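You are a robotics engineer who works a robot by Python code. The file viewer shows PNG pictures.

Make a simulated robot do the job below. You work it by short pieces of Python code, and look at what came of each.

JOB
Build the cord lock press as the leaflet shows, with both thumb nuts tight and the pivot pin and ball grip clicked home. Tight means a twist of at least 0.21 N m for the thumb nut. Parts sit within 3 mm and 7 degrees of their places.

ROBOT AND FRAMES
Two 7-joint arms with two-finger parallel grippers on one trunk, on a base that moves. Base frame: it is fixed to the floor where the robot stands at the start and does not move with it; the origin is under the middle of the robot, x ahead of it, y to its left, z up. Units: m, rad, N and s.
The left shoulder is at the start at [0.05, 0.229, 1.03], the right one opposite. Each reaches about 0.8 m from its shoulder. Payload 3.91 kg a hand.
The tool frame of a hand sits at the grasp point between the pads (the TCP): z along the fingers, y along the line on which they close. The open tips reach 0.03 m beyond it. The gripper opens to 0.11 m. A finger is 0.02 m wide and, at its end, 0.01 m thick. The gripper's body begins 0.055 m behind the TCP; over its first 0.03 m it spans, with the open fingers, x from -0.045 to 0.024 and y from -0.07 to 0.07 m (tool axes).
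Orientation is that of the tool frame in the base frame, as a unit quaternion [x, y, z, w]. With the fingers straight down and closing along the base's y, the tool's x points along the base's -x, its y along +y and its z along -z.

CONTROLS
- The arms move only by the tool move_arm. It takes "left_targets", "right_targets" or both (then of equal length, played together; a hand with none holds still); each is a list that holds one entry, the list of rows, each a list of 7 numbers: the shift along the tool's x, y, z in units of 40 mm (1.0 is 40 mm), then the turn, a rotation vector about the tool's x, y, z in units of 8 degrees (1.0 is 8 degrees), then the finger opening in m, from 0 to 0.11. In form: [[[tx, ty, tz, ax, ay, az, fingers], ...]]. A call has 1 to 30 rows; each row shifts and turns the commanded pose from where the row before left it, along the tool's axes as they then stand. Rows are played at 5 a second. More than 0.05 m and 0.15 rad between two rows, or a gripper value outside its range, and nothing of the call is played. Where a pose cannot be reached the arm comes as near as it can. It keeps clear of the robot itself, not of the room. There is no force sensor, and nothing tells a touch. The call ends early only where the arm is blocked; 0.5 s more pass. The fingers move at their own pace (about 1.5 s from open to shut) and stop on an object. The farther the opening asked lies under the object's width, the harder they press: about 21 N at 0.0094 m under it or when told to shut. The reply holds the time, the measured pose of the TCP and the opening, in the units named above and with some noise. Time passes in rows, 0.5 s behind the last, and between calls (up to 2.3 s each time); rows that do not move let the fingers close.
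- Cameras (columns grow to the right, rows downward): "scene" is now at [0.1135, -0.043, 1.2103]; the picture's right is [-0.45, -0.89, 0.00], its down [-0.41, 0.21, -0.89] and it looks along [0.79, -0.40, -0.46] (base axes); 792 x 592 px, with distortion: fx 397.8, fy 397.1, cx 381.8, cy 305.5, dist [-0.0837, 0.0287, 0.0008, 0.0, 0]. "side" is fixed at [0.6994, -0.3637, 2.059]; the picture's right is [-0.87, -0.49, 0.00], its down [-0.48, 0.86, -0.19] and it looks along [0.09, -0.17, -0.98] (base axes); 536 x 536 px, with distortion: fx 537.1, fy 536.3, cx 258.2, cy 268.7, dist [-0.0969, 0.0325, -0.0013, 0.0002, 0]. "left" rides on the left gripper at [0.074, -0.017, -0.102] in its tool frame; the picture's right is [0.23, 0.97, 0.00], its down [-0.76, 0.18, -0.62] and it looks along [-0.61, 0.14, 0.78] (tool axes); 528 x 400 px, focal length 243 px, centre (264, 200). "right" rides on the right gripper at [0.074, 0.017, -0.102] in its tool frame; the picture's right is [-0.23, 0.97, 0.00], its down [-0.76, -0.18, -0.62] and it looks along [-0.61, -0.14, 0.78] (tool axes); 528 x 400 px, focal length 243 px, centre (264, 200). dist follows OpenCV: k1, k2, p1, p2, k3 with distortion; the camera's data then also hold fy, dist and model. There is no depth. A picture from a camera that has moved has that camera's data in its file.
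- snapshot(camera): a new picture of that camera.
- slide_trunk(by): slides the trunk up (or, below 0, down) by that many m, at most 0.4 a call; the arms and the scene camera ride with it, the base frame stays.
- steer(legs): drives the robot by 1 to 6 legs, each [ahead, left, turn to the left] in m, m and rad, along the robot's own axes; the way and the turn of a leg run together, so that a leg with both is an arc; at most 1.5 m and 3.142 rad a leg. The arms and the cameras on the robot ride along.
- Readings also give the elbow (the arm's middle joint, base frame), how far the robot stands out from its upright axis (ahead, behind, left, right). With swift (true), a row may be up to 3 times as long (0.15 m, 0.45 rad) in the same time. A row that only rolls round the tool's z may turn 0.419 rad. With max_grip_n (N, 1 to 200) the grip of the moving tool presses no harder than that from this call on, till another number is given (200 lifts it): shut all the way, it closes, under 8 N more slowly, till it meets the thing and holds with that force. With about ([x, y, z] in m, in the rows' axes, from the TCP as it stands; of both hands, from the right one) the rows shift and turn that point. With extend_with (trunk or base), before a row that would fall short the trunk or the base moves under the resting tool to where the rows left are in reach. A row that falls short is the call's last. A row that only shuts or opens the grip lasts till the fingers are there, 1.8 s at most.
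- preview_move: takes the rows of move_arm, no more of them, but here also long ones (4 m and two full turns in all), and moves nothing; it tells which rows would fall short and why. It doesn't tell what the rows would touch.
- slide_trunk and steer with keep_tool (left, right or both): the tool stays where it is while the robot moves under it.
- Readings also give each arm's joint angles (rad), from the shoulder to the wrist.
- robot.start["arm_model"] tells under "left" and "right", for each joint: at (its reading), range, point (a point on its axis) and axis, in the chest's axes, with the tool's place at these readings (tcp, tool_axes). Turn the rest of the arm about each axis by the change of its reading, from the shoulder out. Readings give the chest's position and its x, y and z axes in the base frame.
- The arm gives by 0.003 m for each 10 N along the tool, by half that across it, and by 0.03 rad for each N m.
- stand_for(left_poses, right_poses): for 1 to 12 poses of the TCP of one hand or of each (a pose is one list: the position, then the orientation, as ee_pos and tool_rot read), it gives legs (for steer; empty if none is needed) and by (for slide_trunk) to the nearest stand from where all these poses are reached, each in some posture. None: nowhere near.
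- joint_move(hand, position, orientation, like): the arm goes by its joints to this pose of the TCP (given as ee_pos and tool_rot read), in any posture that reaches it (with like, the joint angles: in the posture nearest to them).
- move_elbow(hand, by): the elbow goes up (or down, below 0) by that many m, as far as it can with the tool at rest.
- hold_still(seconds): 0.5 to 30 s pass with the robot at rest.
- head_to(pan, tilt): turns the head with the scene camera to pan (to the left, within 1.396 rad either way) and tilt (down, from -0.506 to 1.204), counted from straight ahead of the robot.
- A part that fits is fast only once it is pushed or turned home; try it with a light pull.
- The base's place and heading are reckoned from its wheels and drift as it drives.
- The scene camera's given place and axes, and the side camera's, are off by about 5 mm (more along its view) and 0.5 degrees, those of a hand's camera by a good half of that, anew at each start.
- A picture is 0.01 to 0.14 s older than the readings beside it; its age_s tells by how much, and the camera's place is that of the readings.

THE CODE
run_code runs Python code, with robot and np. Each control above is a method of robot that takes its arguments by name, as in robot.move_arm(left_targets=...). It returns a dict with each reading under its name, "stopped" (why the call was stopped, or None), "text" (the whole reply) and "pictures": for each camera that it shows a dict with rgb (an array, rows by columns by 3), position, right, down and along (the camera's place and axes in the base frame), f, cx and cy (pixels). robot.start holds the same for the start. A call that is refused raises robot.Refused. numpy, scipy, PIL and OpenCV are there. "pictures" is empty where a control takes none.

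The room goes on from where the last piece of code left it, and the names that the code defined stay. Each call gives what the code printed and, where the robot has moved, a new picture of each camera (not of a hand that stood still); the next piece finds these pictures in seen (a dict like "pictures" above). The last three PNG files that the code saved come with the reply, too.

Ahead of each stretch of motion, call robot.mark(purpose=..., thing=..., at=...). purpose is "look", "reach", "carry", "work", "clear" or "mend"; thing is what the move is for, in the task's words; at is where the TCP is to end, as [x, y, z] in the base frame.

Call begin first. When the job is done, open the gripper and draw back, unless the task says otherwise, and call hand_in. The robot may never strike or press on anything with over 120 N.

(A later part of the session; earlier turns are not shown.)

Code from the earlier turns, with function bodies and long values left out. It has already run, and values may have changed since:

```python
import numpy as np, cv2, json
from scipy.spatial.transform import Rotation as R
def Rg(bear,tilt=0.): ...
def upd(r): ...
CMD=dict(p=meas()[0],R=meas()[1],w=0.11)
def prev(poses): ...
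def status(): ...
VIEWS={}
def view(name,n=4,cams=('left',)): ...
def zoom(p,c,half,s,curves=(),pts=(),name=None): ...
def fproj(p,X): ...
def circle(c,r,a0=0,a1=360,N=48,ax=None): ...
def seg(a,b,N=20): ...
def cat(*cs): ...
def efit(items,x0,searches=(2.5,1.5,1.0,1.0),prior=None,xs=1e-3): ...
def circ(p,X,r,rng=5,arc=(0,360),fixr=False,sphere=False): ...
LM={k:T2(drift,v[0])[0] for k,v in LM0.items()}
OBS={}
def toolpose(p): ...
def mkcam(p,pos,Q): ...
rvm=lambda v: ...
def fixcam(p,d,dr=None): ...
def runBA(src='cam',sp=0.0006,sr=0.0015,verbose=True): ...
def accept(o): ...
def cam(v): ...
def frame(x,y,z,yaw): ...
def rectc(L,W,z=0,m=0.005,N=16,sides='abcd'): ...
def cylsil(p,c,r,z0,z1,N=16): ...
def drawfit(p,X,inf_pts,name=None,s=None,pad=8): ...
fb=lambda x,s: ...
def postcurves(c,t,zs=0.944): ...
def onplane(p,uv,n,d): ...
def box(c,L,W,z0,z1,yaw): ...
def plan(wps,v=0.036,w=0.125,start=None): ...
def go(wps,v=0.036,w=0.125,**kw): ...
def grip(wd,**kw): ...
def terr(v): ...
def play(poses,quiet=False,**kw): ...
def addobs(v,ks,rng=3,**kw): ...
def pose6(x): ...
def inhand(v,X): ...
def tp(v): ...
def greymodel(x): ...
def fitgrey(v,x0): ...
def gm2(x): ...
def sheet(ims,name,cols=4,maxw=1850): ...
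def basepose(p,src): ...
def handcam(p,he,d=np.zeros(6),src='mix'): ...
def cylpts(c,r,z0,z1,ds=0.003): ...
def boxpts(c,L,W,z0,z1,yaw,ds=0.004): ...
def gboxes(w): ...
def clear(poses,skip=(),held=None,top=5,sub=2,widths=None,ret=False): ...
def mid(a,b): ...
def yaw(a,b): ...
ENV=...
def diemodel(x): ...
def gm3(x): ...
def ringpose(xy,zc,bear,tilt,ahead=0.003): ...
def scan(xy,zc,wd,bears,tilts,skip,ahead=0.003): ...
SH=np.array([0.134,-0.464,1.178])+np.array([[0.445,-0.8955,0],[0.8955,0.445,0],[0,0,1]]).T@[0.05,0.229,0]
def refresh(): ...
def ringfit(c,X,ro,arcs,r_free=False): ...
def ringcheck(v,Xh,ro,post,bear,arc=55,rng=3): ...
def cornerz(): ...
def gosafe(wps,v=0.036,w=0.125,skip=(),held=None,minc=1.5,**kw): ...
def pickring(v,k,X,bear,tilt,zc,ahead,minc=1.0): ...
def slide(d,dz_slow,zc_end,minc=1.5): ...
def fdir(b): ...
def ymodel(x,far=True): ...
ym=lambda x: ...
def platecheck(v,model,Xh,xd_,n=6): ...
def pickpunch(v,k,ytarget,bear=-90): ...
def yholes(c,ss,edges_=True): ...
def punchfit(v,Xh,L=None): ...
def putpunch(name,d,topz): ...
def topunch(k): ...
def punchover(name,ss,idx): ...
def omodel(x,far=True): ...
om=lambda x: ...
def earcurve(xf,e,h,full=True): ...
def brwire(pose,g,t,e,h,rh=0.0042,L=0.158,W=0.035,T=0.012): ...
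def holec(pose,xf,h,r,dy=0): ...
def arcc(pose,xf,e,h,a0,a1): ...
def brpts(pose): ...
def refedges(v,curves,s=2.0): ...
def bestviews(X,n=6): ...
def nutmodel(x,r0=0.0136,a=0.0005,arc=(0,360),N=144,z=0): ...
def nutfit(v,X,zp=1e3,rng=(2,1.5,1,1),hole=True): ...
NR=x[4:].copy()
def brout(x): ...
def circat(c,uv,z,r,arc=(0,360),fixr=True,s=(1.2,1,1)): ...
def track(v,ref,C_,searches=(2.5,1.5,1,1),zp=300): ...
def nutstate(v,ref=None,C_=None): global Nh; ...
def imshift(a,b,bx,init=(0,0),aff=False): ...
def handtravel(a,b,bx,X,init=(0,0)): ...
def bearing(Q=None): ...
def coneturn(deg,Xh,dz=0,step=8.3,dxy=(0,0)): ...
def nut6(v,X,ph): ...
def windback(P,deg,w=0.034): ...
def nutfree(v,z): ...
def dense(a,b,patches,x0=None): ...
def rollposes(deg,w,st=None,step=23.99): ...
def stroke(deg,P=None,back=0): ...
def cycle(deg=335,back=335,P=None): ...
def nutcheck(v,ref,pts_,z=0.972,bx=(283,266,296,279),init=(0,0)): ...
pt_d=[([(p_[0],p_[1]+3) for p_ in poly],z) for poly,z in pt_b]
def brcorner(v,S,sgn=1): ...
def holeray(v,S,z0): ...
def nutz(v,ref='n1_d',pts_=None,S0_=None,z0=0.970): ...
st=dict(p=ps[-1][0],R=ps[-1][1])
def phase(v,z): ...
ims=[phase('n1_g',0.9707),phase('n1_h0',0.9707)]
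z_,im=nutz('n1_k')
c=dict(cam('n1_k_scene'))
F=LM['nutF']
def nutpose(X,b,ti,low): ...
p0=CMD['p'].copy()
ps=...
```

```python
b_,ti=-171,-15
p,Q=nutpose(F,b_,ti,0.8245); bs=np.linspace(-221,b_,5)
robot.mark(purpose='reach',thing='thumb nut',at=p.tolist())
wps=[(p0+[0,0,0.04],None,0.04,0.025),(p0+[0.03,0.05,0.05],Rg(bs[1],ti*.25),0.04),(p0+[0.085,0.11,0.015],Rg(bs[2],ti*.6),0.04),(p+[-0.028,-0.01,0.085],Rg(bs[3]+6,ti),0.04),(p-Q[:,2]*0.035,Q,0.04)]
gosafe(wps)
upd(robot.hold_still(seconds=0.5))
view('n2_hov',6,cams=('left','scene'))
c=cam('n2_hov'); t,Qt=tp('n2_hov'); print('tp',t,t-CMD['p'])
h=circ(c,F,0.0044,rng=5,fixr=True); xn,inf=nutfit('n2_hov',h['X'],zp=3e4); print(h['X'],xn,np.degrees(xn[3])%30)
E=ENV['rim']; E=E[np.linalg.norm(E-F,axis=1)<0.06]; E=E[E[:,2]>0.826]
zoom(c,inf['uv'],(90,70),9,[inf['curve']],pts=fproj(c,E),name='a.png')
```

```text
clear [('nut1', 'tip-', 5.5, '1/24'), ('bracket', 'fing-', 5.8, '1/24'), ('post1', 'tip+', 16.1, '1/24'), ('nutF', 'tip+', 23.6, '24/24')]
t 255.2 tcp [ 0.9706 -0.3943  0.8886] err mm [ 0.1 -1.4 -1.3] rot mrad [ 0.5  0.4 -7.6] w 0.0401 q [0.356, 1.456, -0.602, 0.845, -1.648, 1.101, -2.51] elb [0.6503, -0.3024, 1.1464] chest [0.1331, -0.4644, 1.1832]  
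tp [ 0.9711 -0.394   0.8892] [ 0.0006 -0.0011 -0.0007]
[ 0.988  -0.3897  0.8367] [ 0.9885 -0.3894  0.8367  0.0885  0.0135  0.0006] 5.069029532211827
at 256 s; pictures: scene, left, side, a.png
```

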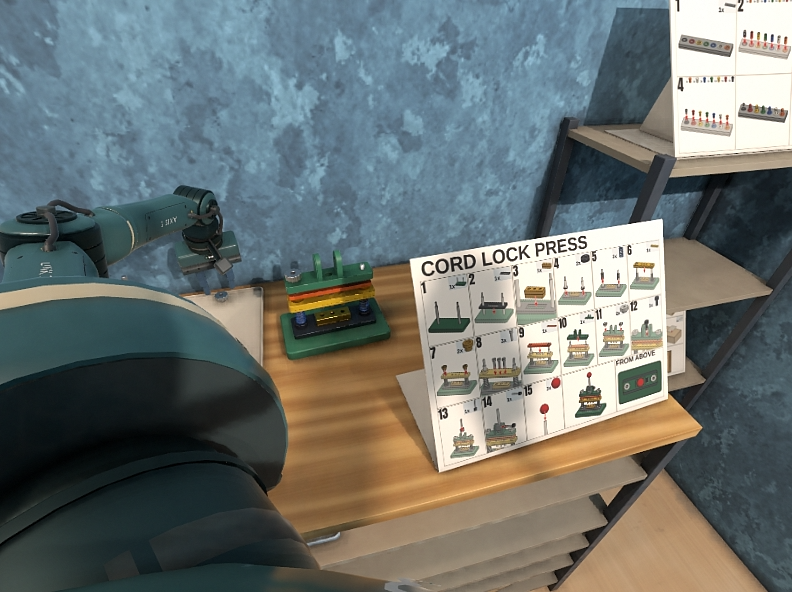

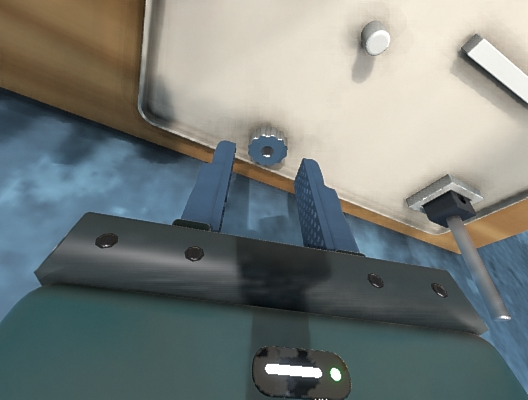

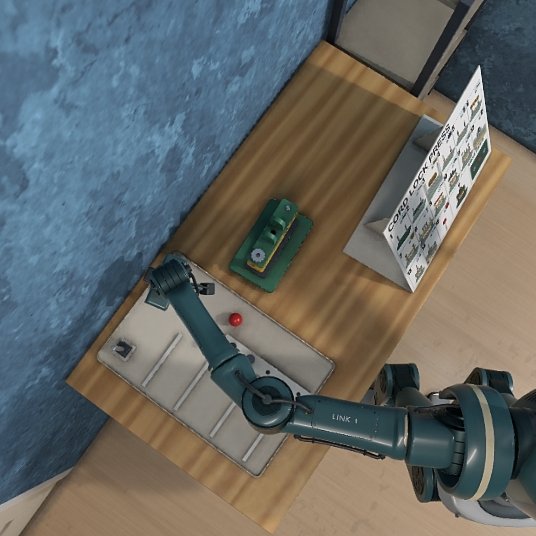

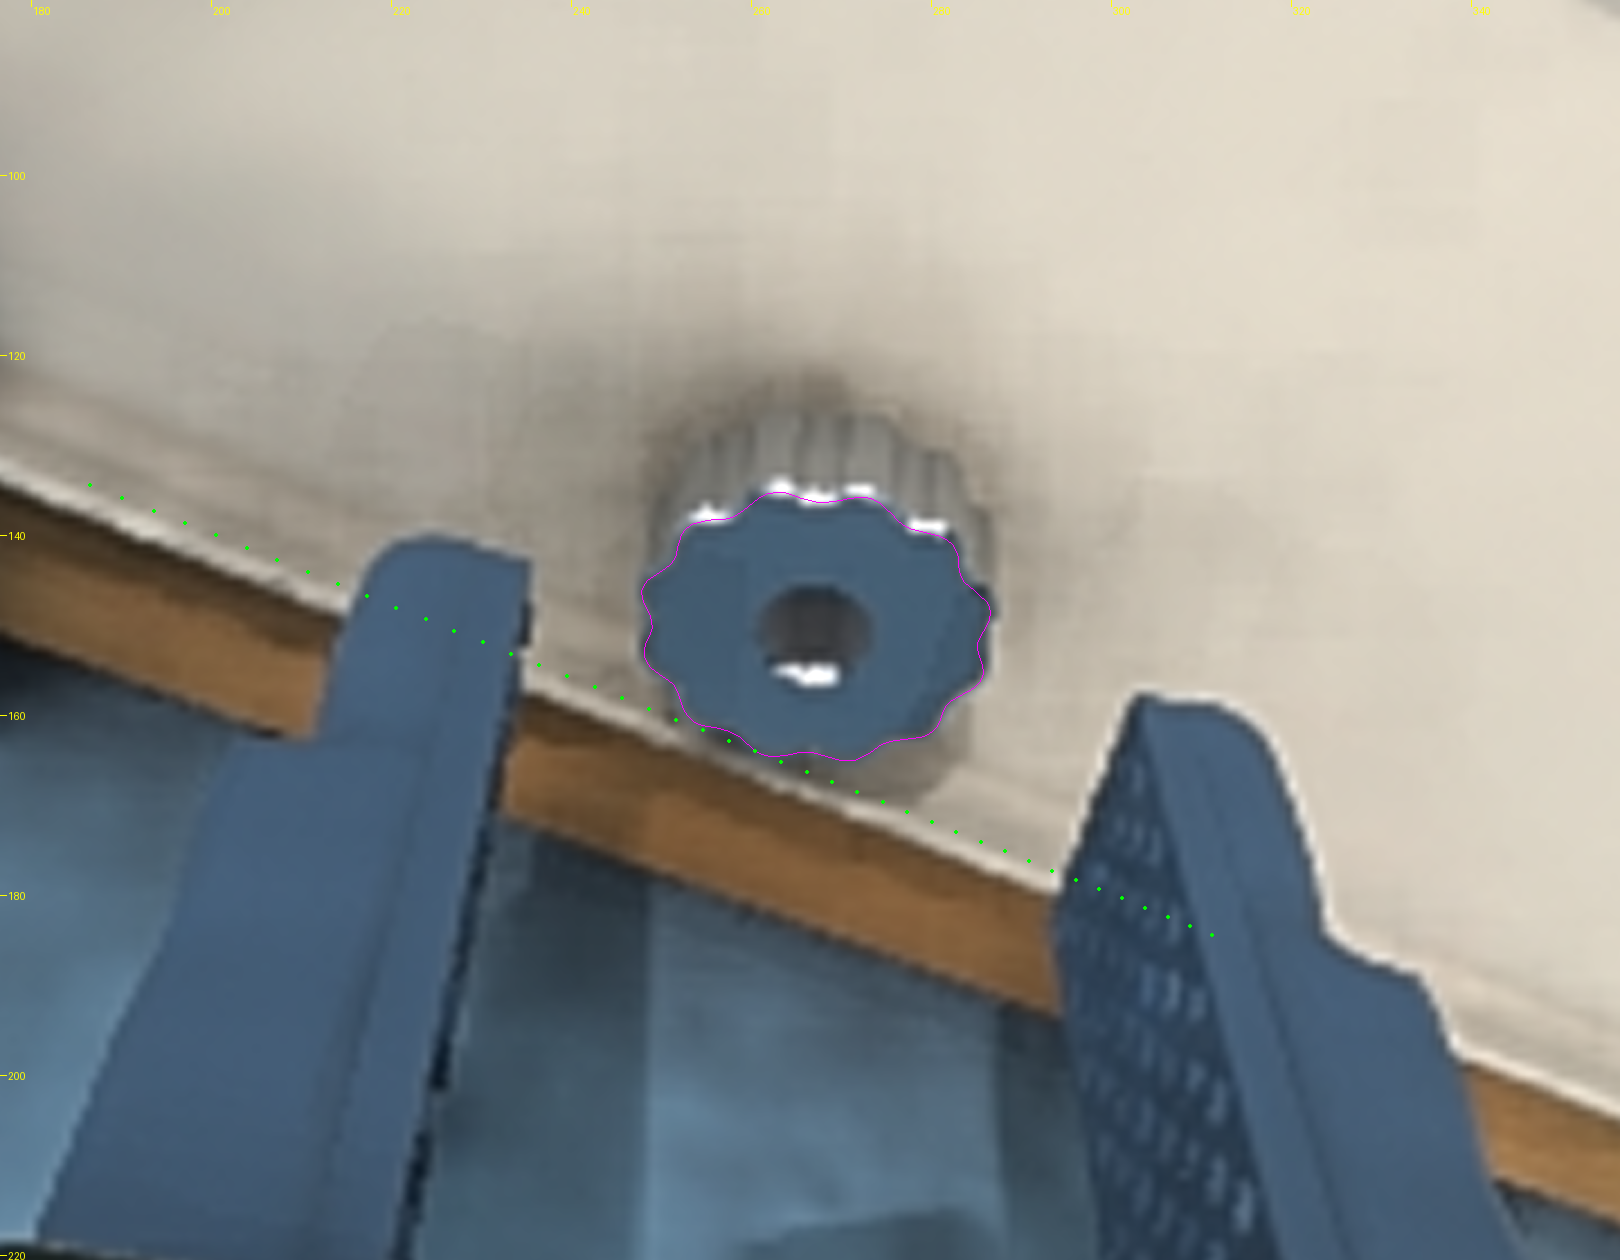

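```python
OBS[('n2_hov','nutF')]=fproj(c,(h['X']+xn[:3])/2)[0]
o=runBA('mix',sp=0.0007,sr=0.002,verbose=False); print(o['lm']['nutF'],o['lm']['nutN'],o['lm']['t1'],o['he'])
accept(o); F=LM['nutF']
c=cam('n2_hov'); t,Qt=tp('n2_hov'); print('tp',t,t-CMD['p'])
# triangulate the lobed outline alone
items=[]; vs=['n2_hov','b1_hov','r1_closed','s1_closed','b1_closed','r1_hov','s1_hov','n1_up','n1_k']
def fnF(x): return nutmodel(x,x[4],NR[1])
x,inf=efit([(cam(v),fnF) for v in vs],np.r_[F,0.0885,NR[0]],(2,1.5,1,1),xs=np.array([1e-3]*3+[.05,1e-3])); print(x,inf['med'])
cs=dict(cam('n2_hov_scene')); cs['gam']=0.7
s0,_=imshift('k_s_scene','n2_hov_scene',(312,274,372,310)); c0=cam('k_s_scene')
ims=[zoom(cs,(293,275),15,30),zoom(cs,(293,275),15,30,[fproj(c0,circle([0.8152,-0.5437,z],r_,0,367,40)[0])+s0 for z,r_ in((0.9545,0.009),(0.9595,0.0138),(0.9705,0.0138))])]
sheet(ims,'a.png'); zoom(c,(455,245),(70,85),9,name='b.png')
```

```text
[ 0.9861 -0.3904  0.8369] [ 0.6542 -0.1664  0.8369] [ 0.8152 -0.5437  0.9635] [-0.0009 -0.0016 -0.0007  0.0048  0.0035 -0.0049]
tp [ 0.9701 -0.3944  0.8882] [-0.0004 -0.0015 -0.0017]
[ 0.9861 -0.3902  0.8369  0.0955  0.0138] 0.31977888212947536
at 256 s; pictures: a.png, b.png
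```

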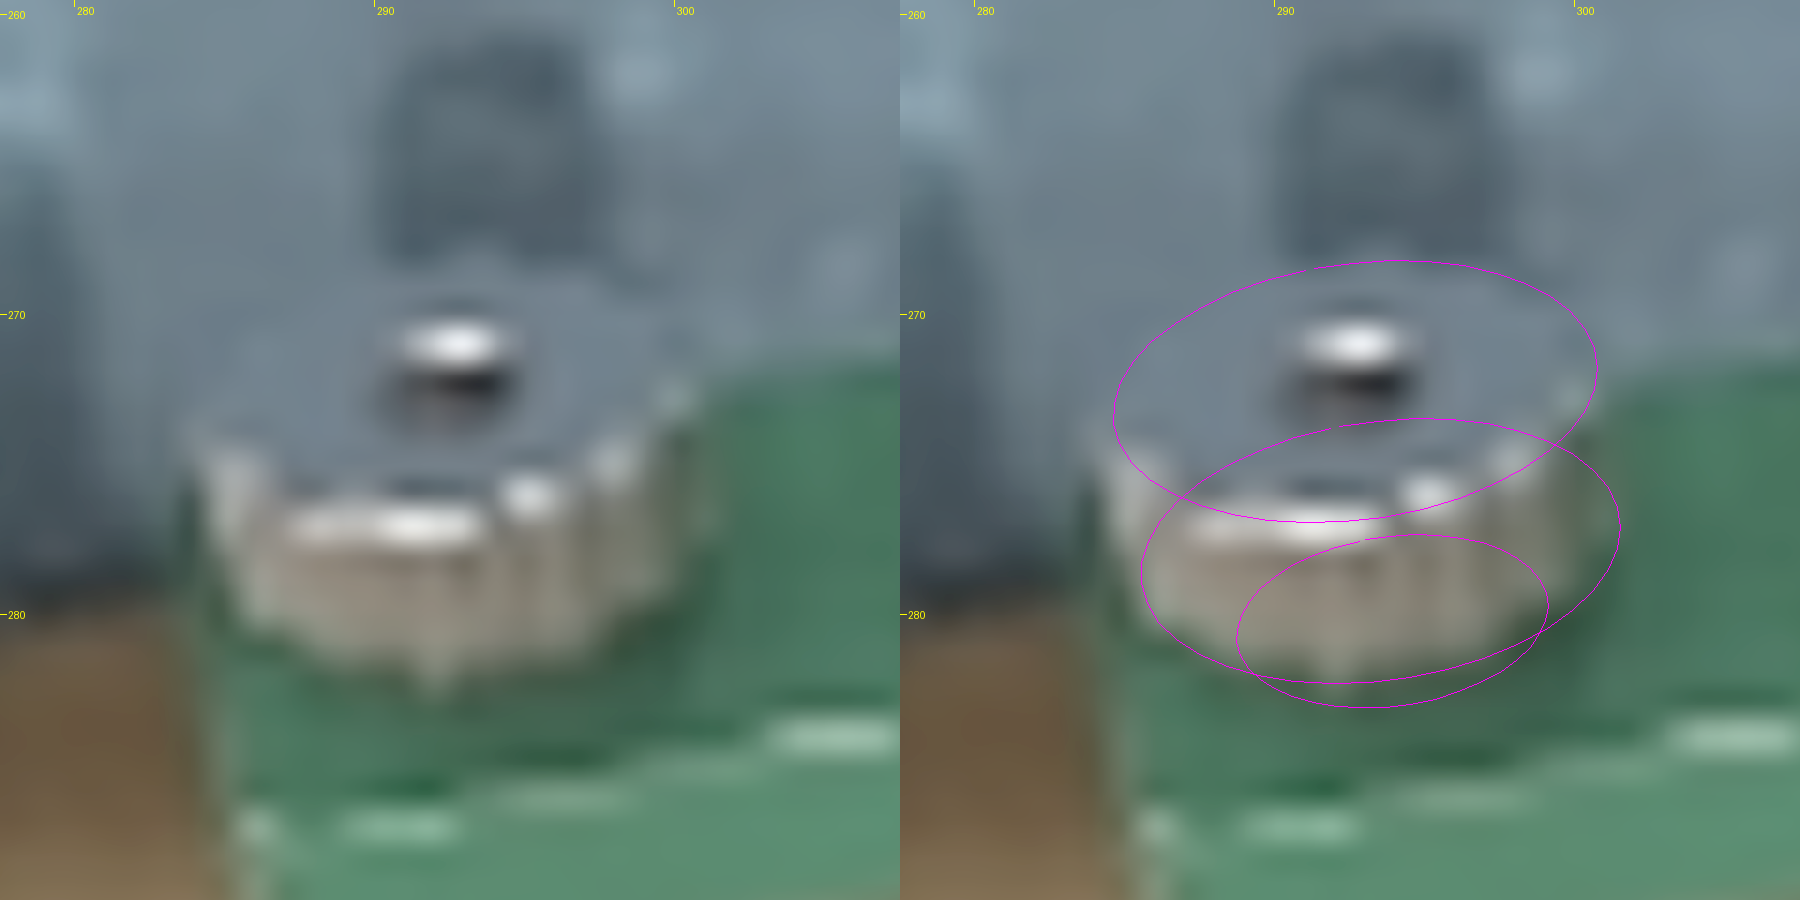

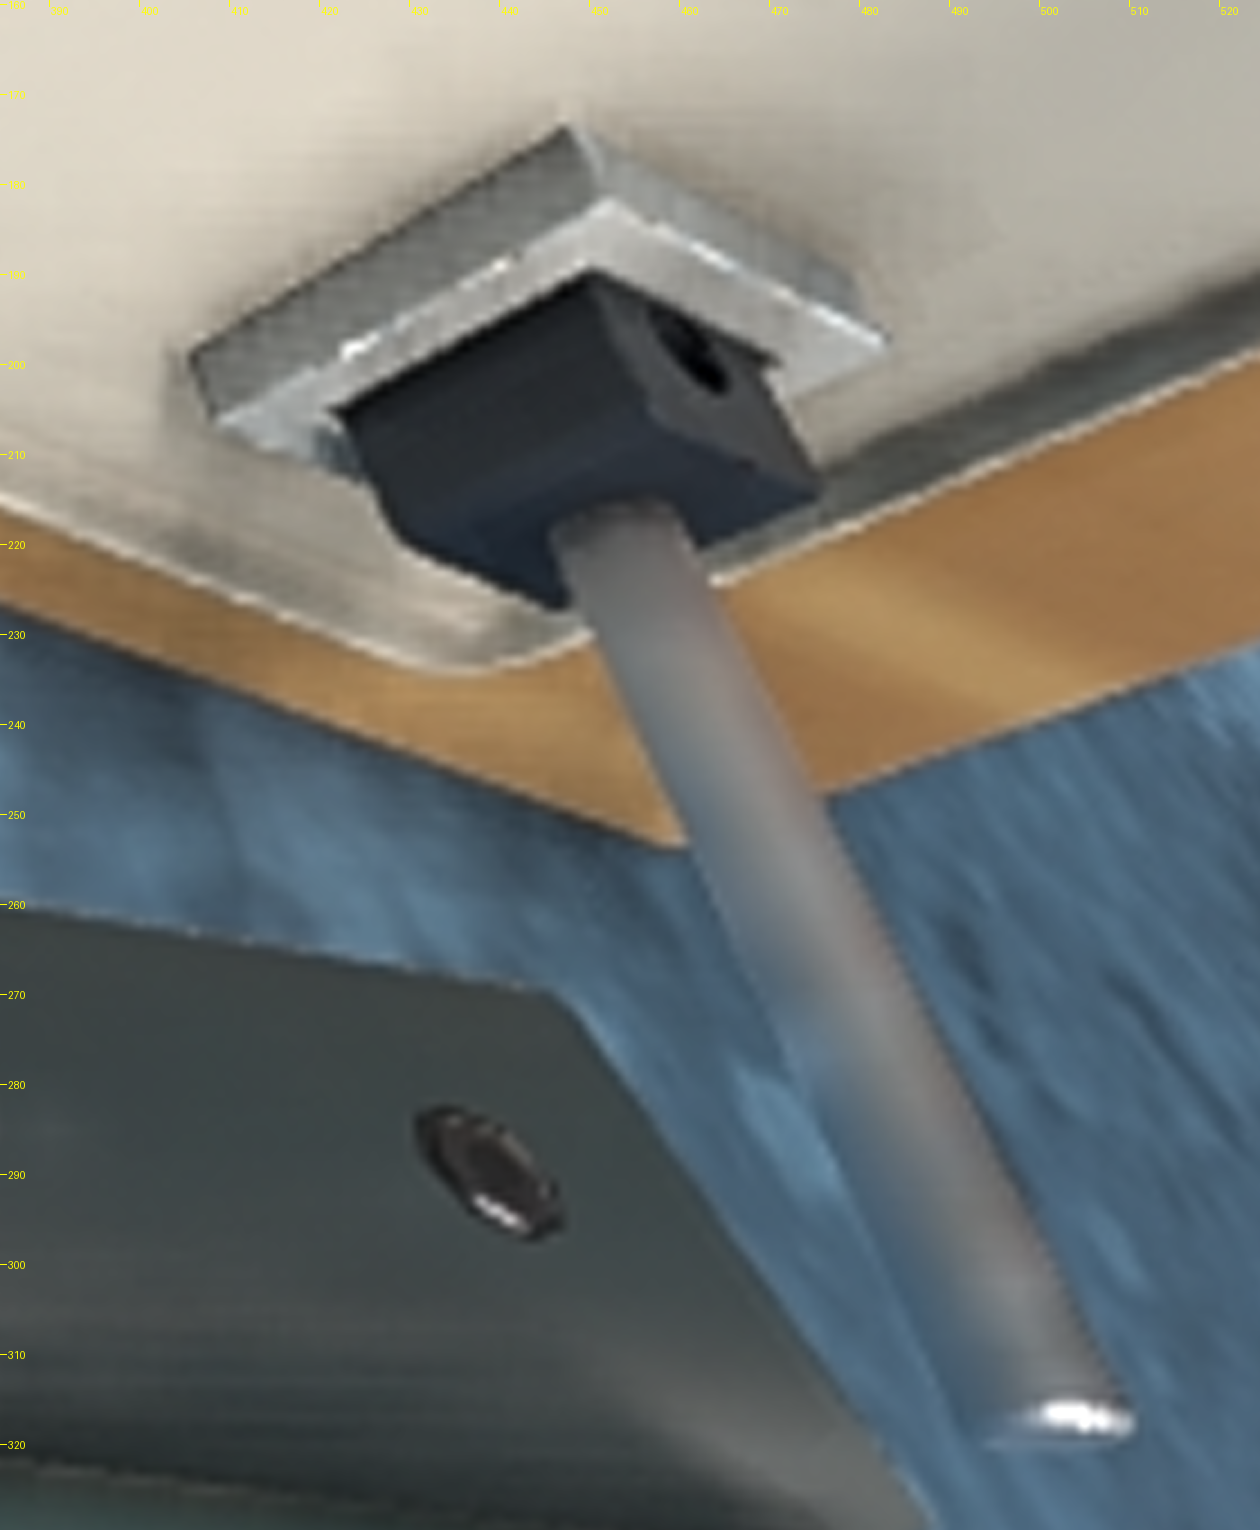

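```python
off=tp('n2_hov')[0]-CMD['p']; p,Q=nutpose(F,b_,ti,0.8248); P=p-off*[1,1,0.8]
gosafe([(P-Q[:,2]*0.014,None,None,0.02),(P,None,None,0.01)],minc=1.0)
grip(0.0); del ENV['nutF']
view('n2_in',6)
c=cam('n2_in'); t,Qt=tp('n2_in'); print('tp',t,t-CMD['p'])
h=circ(c,F,0.0044,rng=5,fixr=True); xn,inf=nutfit('n2_in',h['X'],zp=3e4); N2=inhand('n2_in',xn[:3]); print(h['X'],xn,np.degrees(xn[3])%30,N2,inhand('n2_in',h['X']))
zoom(c,inf['uv'],(60,50),12,[inf['curve'],h['curve']],name='a.png')
```

```text
clear [('rim', 'tip-', 3.7, '8/8'), ('floor', 'tip+', 4.1, '8/8'), ('nutF', 'tip-', 4.3, '6/8'), ('wall', 'box', 20.1, '8/8')]
t 256.7 tcp [ 0.9811 -0.3908  0.8564] err mm [ 1.2 -0.9 -1.3] rot mrad [ 1.6 -1.7  0.7] w 0.0401 q [0.463, 1.328, -0.604, 0.668, -1.745, 1.094, -2.599] elb [0.6519, -0.319, 1.1152] chest [0.1332, -0.4645, 1.1832]  
t 257.5 tcp [ 0.9812 -0.3908  0.8567] err mm [ 1.3 -0.9 -1. ] rot mrad [ 1.6 -1.7  0.7] w 0.028 q [0.463, 1.328, -0.604, 0.668, -1.747, 1.094, -2.597] elb [0.6519, -0.319, 1.1152] chest [0.1331, -0.4644, 1.1832]  
tp [ 0.9814 -0.3905  0.857 ] [ 0.0014 -0.0006 -0.0007]
[ 0.9882 -0.3893  0.8369] [ 0.9888 -0.389   0.8369  0.0911  0.0135  0.0006] 5.220072960427067 [-0.0021  0.0003  0.0213] [-0.0015  0.0001  0.0212]
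at 258 s; pictures: scene, left, side, a.png
```

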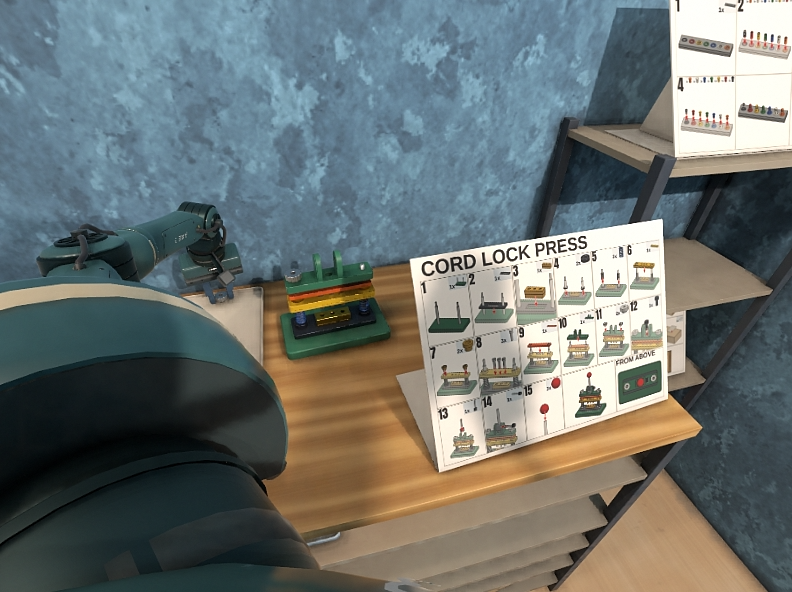

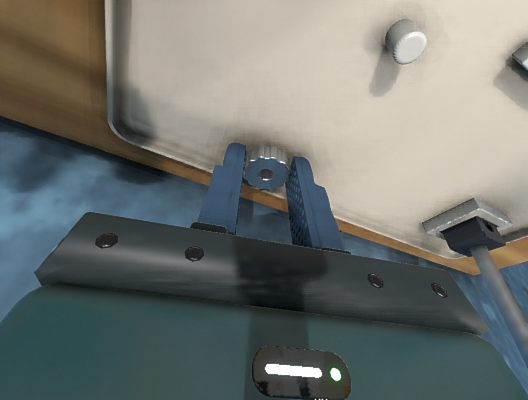

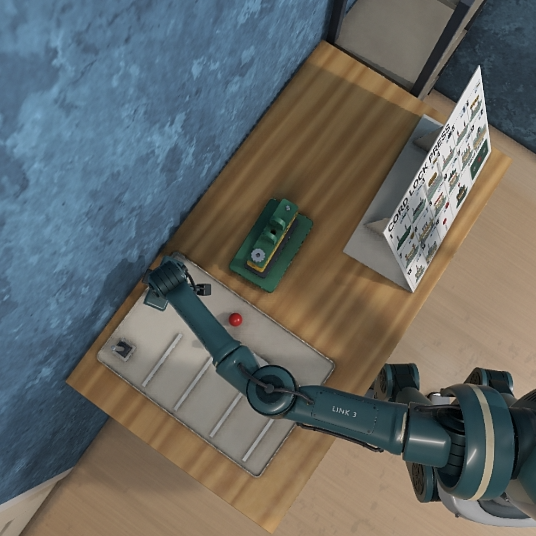

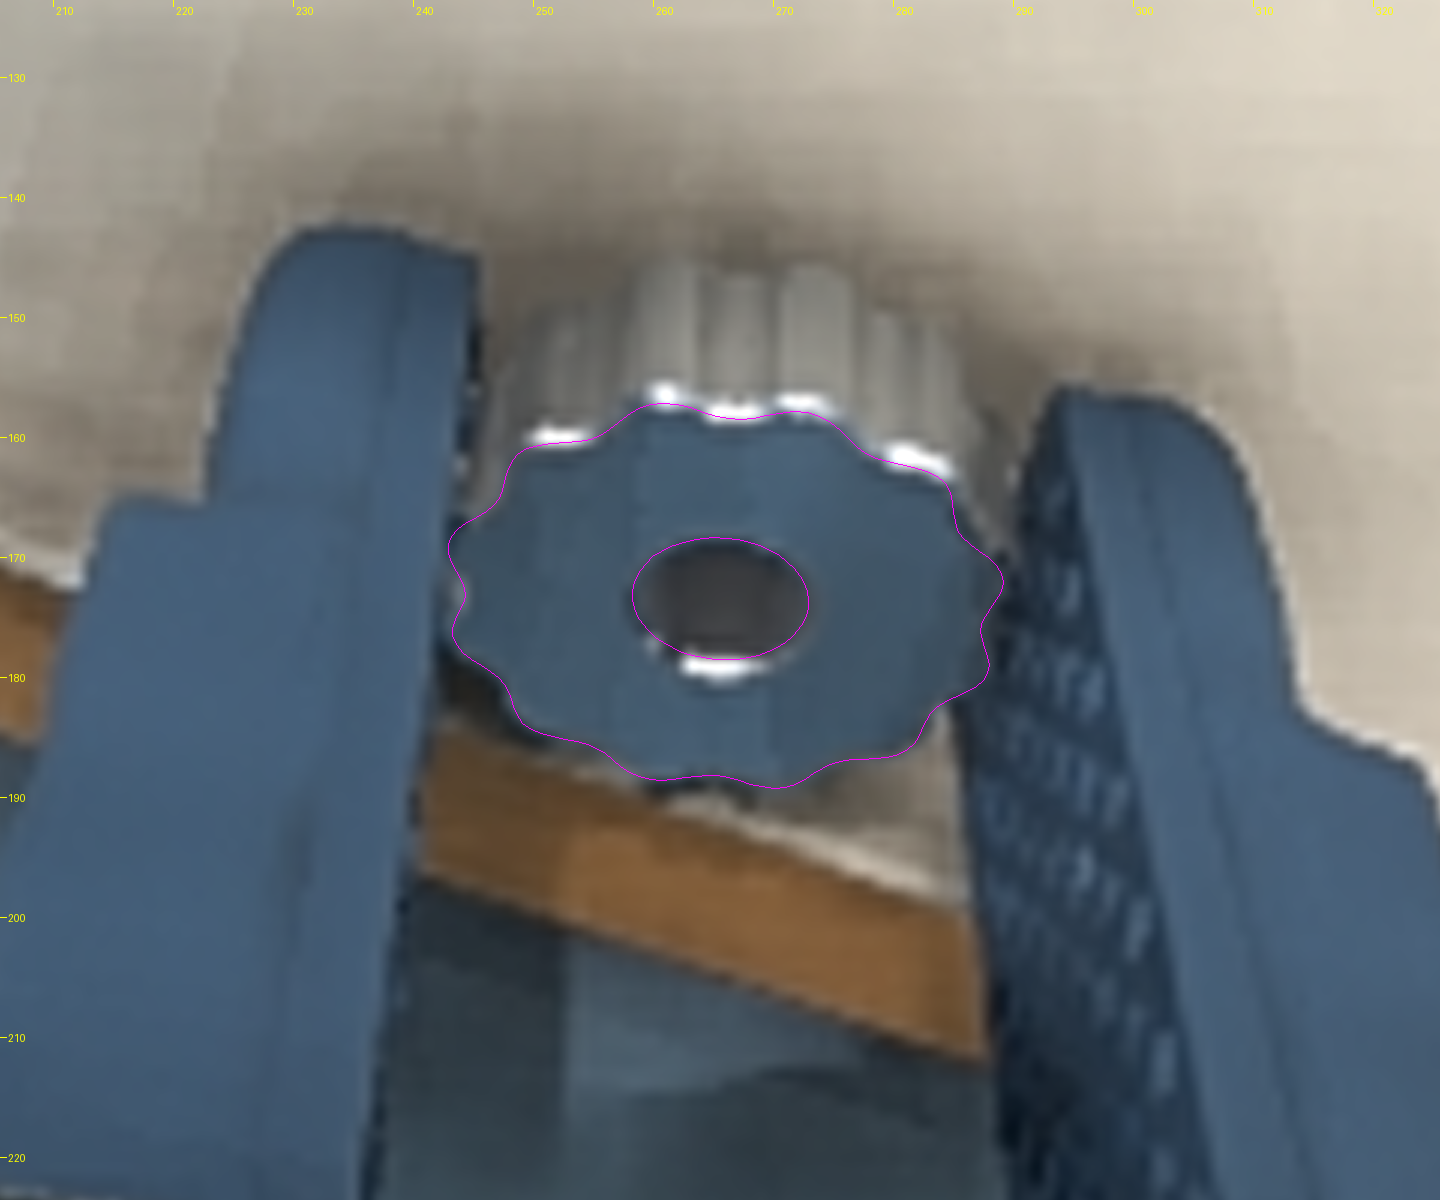

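```python
N2=np.array([-0.0013,0.0002,0.0203]); T2_=LM['t2']; Q=Rg(-75,-15); p0=CMD['p'].copy()
Ph=np.r_[T2_[:2],1.003]-Q@N2+[-0.0005,0.001,0.0012]
robot.mark(purpose='carry',thing='thumb nut',at=(Ph-[0,0,0.028]).tolist())
wps=[(p0+[-0.004,0,0.03],None,None,0.02),(np.array([0.935,-0.46,0.98]),Rg(-145,-15)),(np.array([0.87,-0.62,1.035]),Rg(-100,-15)),(Ph+[0.008,0.002,0.006],Rg(-79,-15)),(Ph,Q,None,0.015)]
gosafe(wps,held=([-0.017,-0.015,0.016],[0.018,0.015,0.038]),minc=1.0)
upd(robot.hold_still(seconds=0.5))
view('n2_up',6,cams=('left','scene'))
c=cam('n2_up'); t,Qt=tp('n2_up'); print('tp',t,t-CMD['p'])
im=zoom(c,(264,140),(100,90),5,pts=fproj(c,np.array([LM['t2'],t+Qt@N2])))
cs=dict(cam('n2_up_scene')); cs['gam']=0.7
sheet([im,zoom(cs,(362,250),(22,25),18)],'a.png')
```

```text
clear [('rim', 'held', -0.5, '1/34'), ('bracket', 'held', 6.1, '29/34'), ('floor', 'tip+', 7.5, '1/34'), ('wall', 'box', 20.2, '1/34')]
Traceback (most recent call last):
  File "code117", line 5, in <module>
    gosafe(wps,held=([-0.017,-0.015,0.016],[0.018,0.015,0.038]),minc=1.0)
    ~~~~~~^^^^^^^^^^^^^^^^^^^^^^^^^^^^^^^^^^^^^^^^^^^^^^^^^^^^^^^^^^^^^^^
  File "code43", line 7, in gosafe
    if cl[0][2]<minc: raise RuntimeError('too close')
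                      ^^^^^^^^^^^^^^^^^^^^^^^^^^^^^^^
RuntimeError: too close
at 258 s; pictures: scene, side
```

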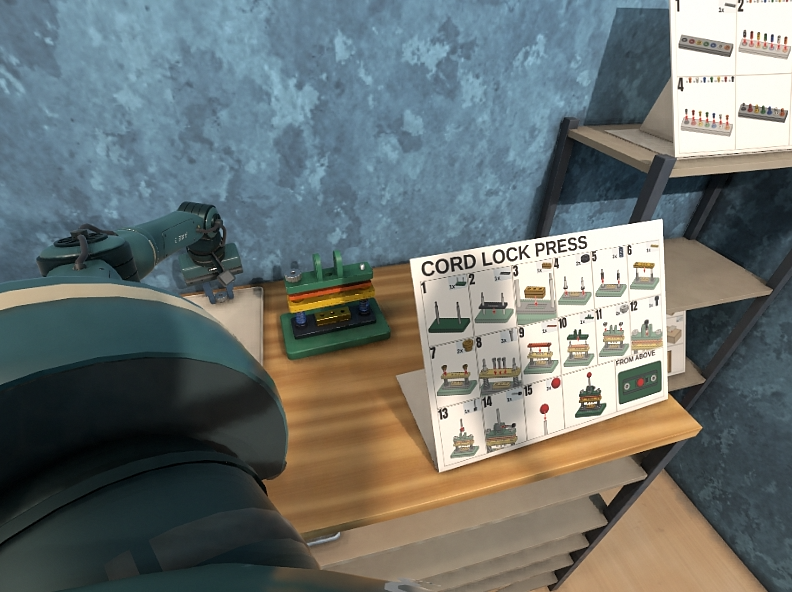

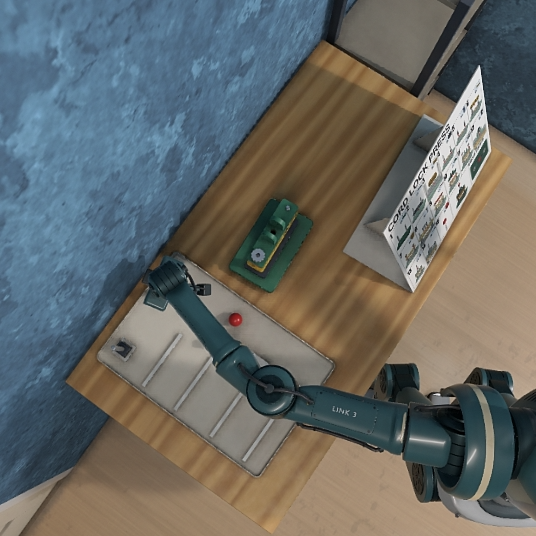

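```python
wps=[(p0+[-0.004,0,0.03],None,None,0.02),(np.array([0.94,-0.46,0.98]),Rg(-145,-15)),(np.array([0.88,-0.635,1.04]),Rg(-100,-15)),(Ph+[0.012,0.0,0.007],Rg(-79,-15)),(Ph,Q,None,0.015)]
gosafe(wps,held=([-0.017,-0.015,0.016],[0.018,0.015,0.038]),minc=1.0,skip=(('rim','held'),))
upd(robot.hold_still(seconds=0.5))
view('n2_up',6,cams=('left','scene'))
c=cam('n2_up'); t,Qt=tp('n2_up'); print('tp',t,t-CMD['p'])
im=zoom(c,(264,140),(100,90),5,pts=fproj(c,np.array([LM['t2'],t+Qt@N2])))
cs=dict(cam('n2_up_scene')); cs['gam']=0.7
sheet([im,zoom(cs,(362,250),(22,25),18)],'a.png')
```

```text
clear [('rim', 'tip-', 6.5, '1/34'), ('floor', 'tip+', 7.5, '1/34'), ('bracket', 'held', 15.4, '33/34'), ('wall', 'box', 20.3, '1/34')]
t 261.3 tcp [ 0.8178 -0.6723  1.0212] err mm [ 1.1 -0.2 -2.3] rot mrad [ 4.5 -1.8 -4.6] w 0.028 q [1.403, 0.941, -1.121, 0.92, -1.927, 2.012, -0.298] elb [0.6631, -0.4758, 1.1547] chest [0.1345, -0.4636, 1.1781]  
tp [ 0.8176 -0.6723  1.0224] [ 0.0009 -0.0002 -0.0011]
at 262 s; pictures: scene, left, side, a.png
```

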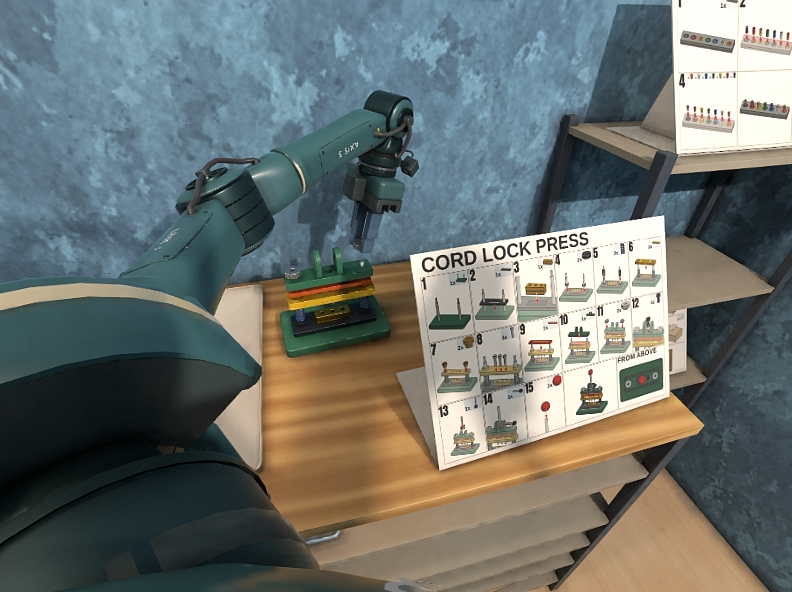

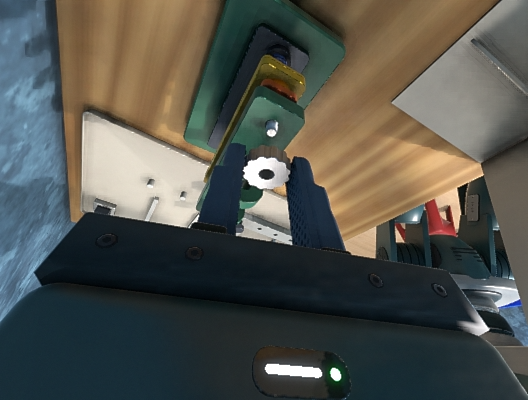

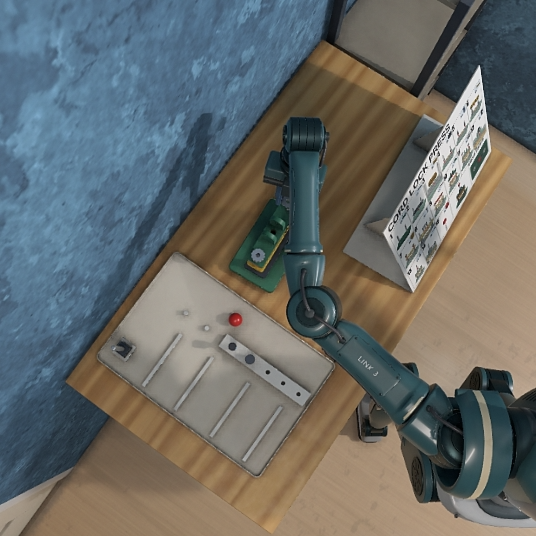

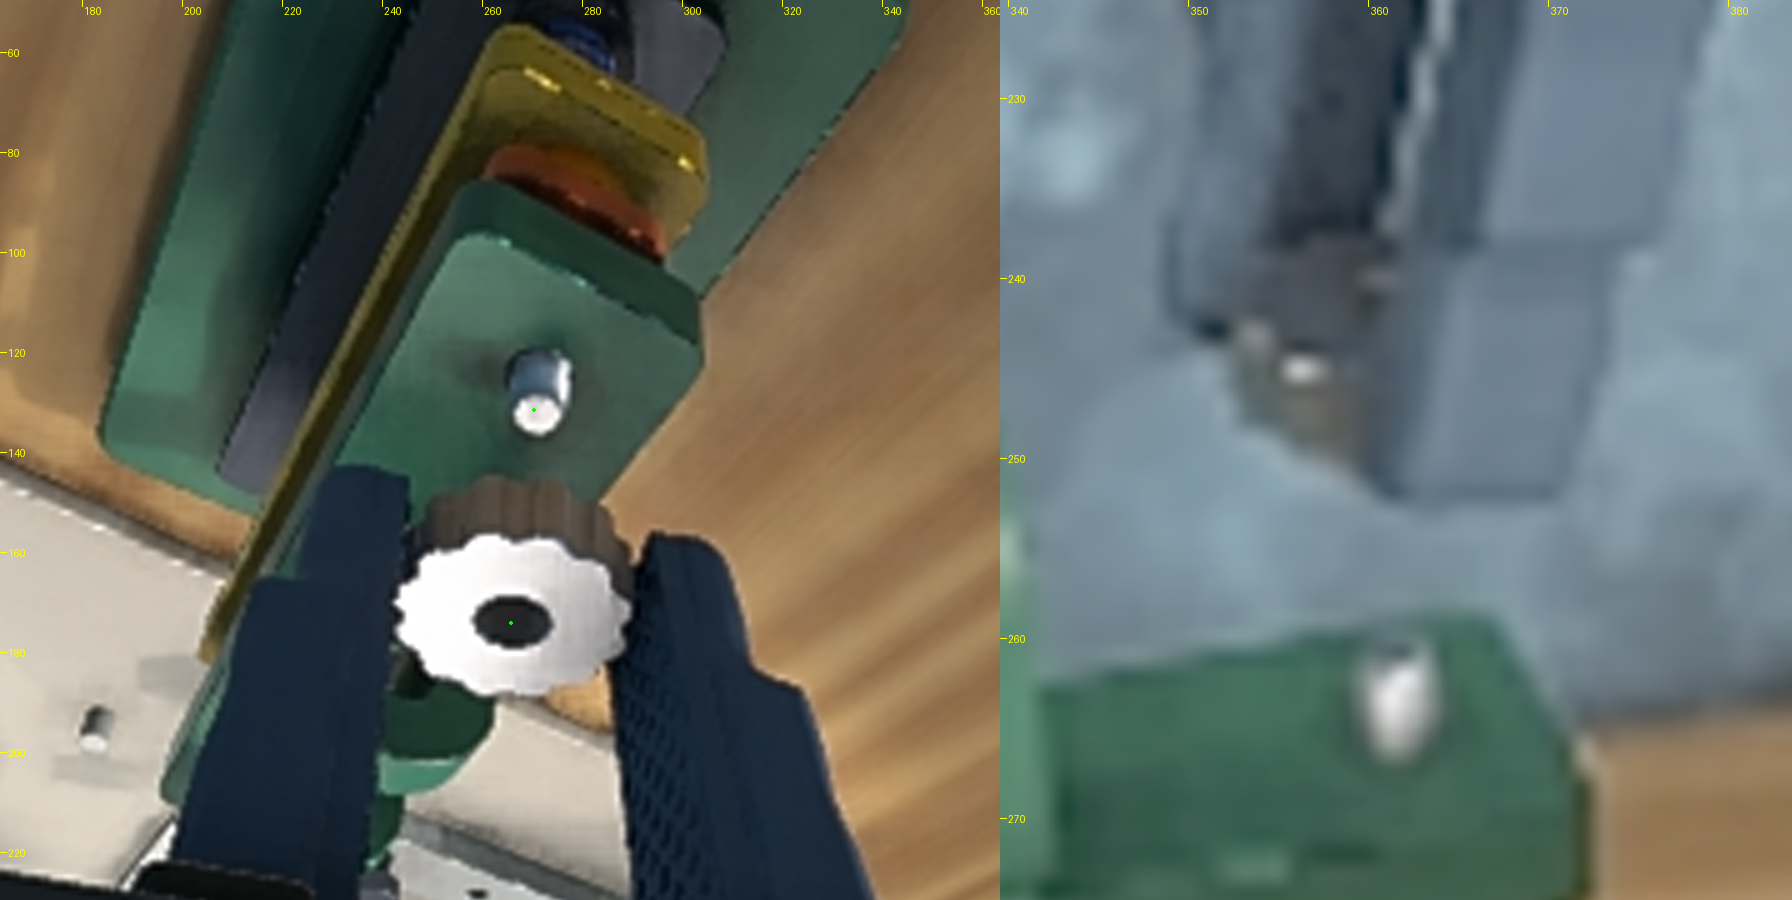

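```python
c=cam('n2_up'); t,Qt=tp('n2_up')
s2=circat(c,(271,132.3),LM['t2'][2],0.0031); OBS[('n2_up','t2')]=s2['uv']; print('stud raw',s2['X'])
accept(runBA('mix',sp=0.0007,sr=0.002,verbose=False))
c=cam('n2_up'); t,Qt=tp('n2_up'); print('tp',t,t-CMD['p'])
s2=circat(c,(271,132.3),LM['t2'][2],0.0031); print('stud',s2['X'],LM['t2'])
x,inf=nutfit('n2_up',t+Qt@N2,zp=3e4); print('nut',x,inhand('n2_up',x[:3]),inf['med'],'corr',(s2['X']-x[:3])*1e3)
x_,inf_=nutfit('n2_up',t+Qt@N2,zp=1); print('nut free z',x_,inhand('n2_up',x_[:3]))
x6,i6=nut6('n2_up',x[:3],x[3]); print('6dof',x6[:3],np.degrees(x6[4:]),inhand('n2_up',x6[:3]))
X=s2['X']; zb=0.9545
cur=cat(seg([X[0]-0.012,X[1]-0.0158,zb],[X[0]+0.012,X[1]-0.0158,zb],20),seg([X[0]-0.019,X[1]-0.010,zb],[X[0]-0.019,X[1]+0.008,zb],14),seg([X[0]+0.019,X[1]-0.010,zb],[X[0]+0.019,X[1]+0.012,zb],14),seg([X[0]-0.012,X[1]-0.0163,0.941],[X[0]+0.012,X[1]-0.0163,0.941],14),
  seg([X[0]+0.0583,X[1]-0.02,0.8415],[X[0]+0.0583,X[1]+0.14,0.8415],30),seg([X[0]-0.0583,X[1]-0.02,0.8415],[X[0]-0.0583,X[1]+0.06,0.8415],20))
REF2=refedges('n2_up',cur,2.5); ST2=s2['X'].copy()
ps=plan([(CMD['p']-[0,0,0.031],None,None,0.01)]); sv=dict(CMD); CMD.update(p=ps[-1][0]); ps+=coneturn(150,N2); CMD.update(sv)
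print(prev(ps)['text']); clear(ps,widths=0.028)
zoom(c,(265,115),(95,85),9,[s2['curve'],inf['curve']],pts=fproj(c,REF2[0]),name='a.png')
```

```text
stud raw [ 0.8146 -0.6663  0.9637]
tp [ 0.8181 -0.6725  1.0221] [ 0.0014 -0.0004 -0.0013]
stud [ 0.8153 -0.6668  0.9638] [ 0.8153 -0.6668  0.9638]
nut [ 0.8164 -0.6663  1.0029  0.1897  0.0135  0.0006] [-0.0011  0.0002  0.0202] 0.20854358950716442 corr [ -1.1375  -0.507  -39.1205]
nut free z [ 0.8168 -0.6671  1.0038  0.1919  0.0135  0.0006] [-0.0005  0.      0.0192]
6dof [ 0.8151 -0.6635  1.    ] [ 2.9461 -0.7636] [-0.0033  0.0007  0.0238]
every row is in reach
clear: [('bracket', 'fing+', np.float64(1.6), '45/48'), ('post2', 'tip+', np.float64(9.7), '37/48'), ('orange', 'tip-', np.float64(28.9), '19/48'), ('pu_c', 'tip+', np.float64(38.4), '42/48'), ('bu_b', 'tip-', np.float64(39.5), '23/48')]
at 262 s; pictures: scene, side, a.png
```

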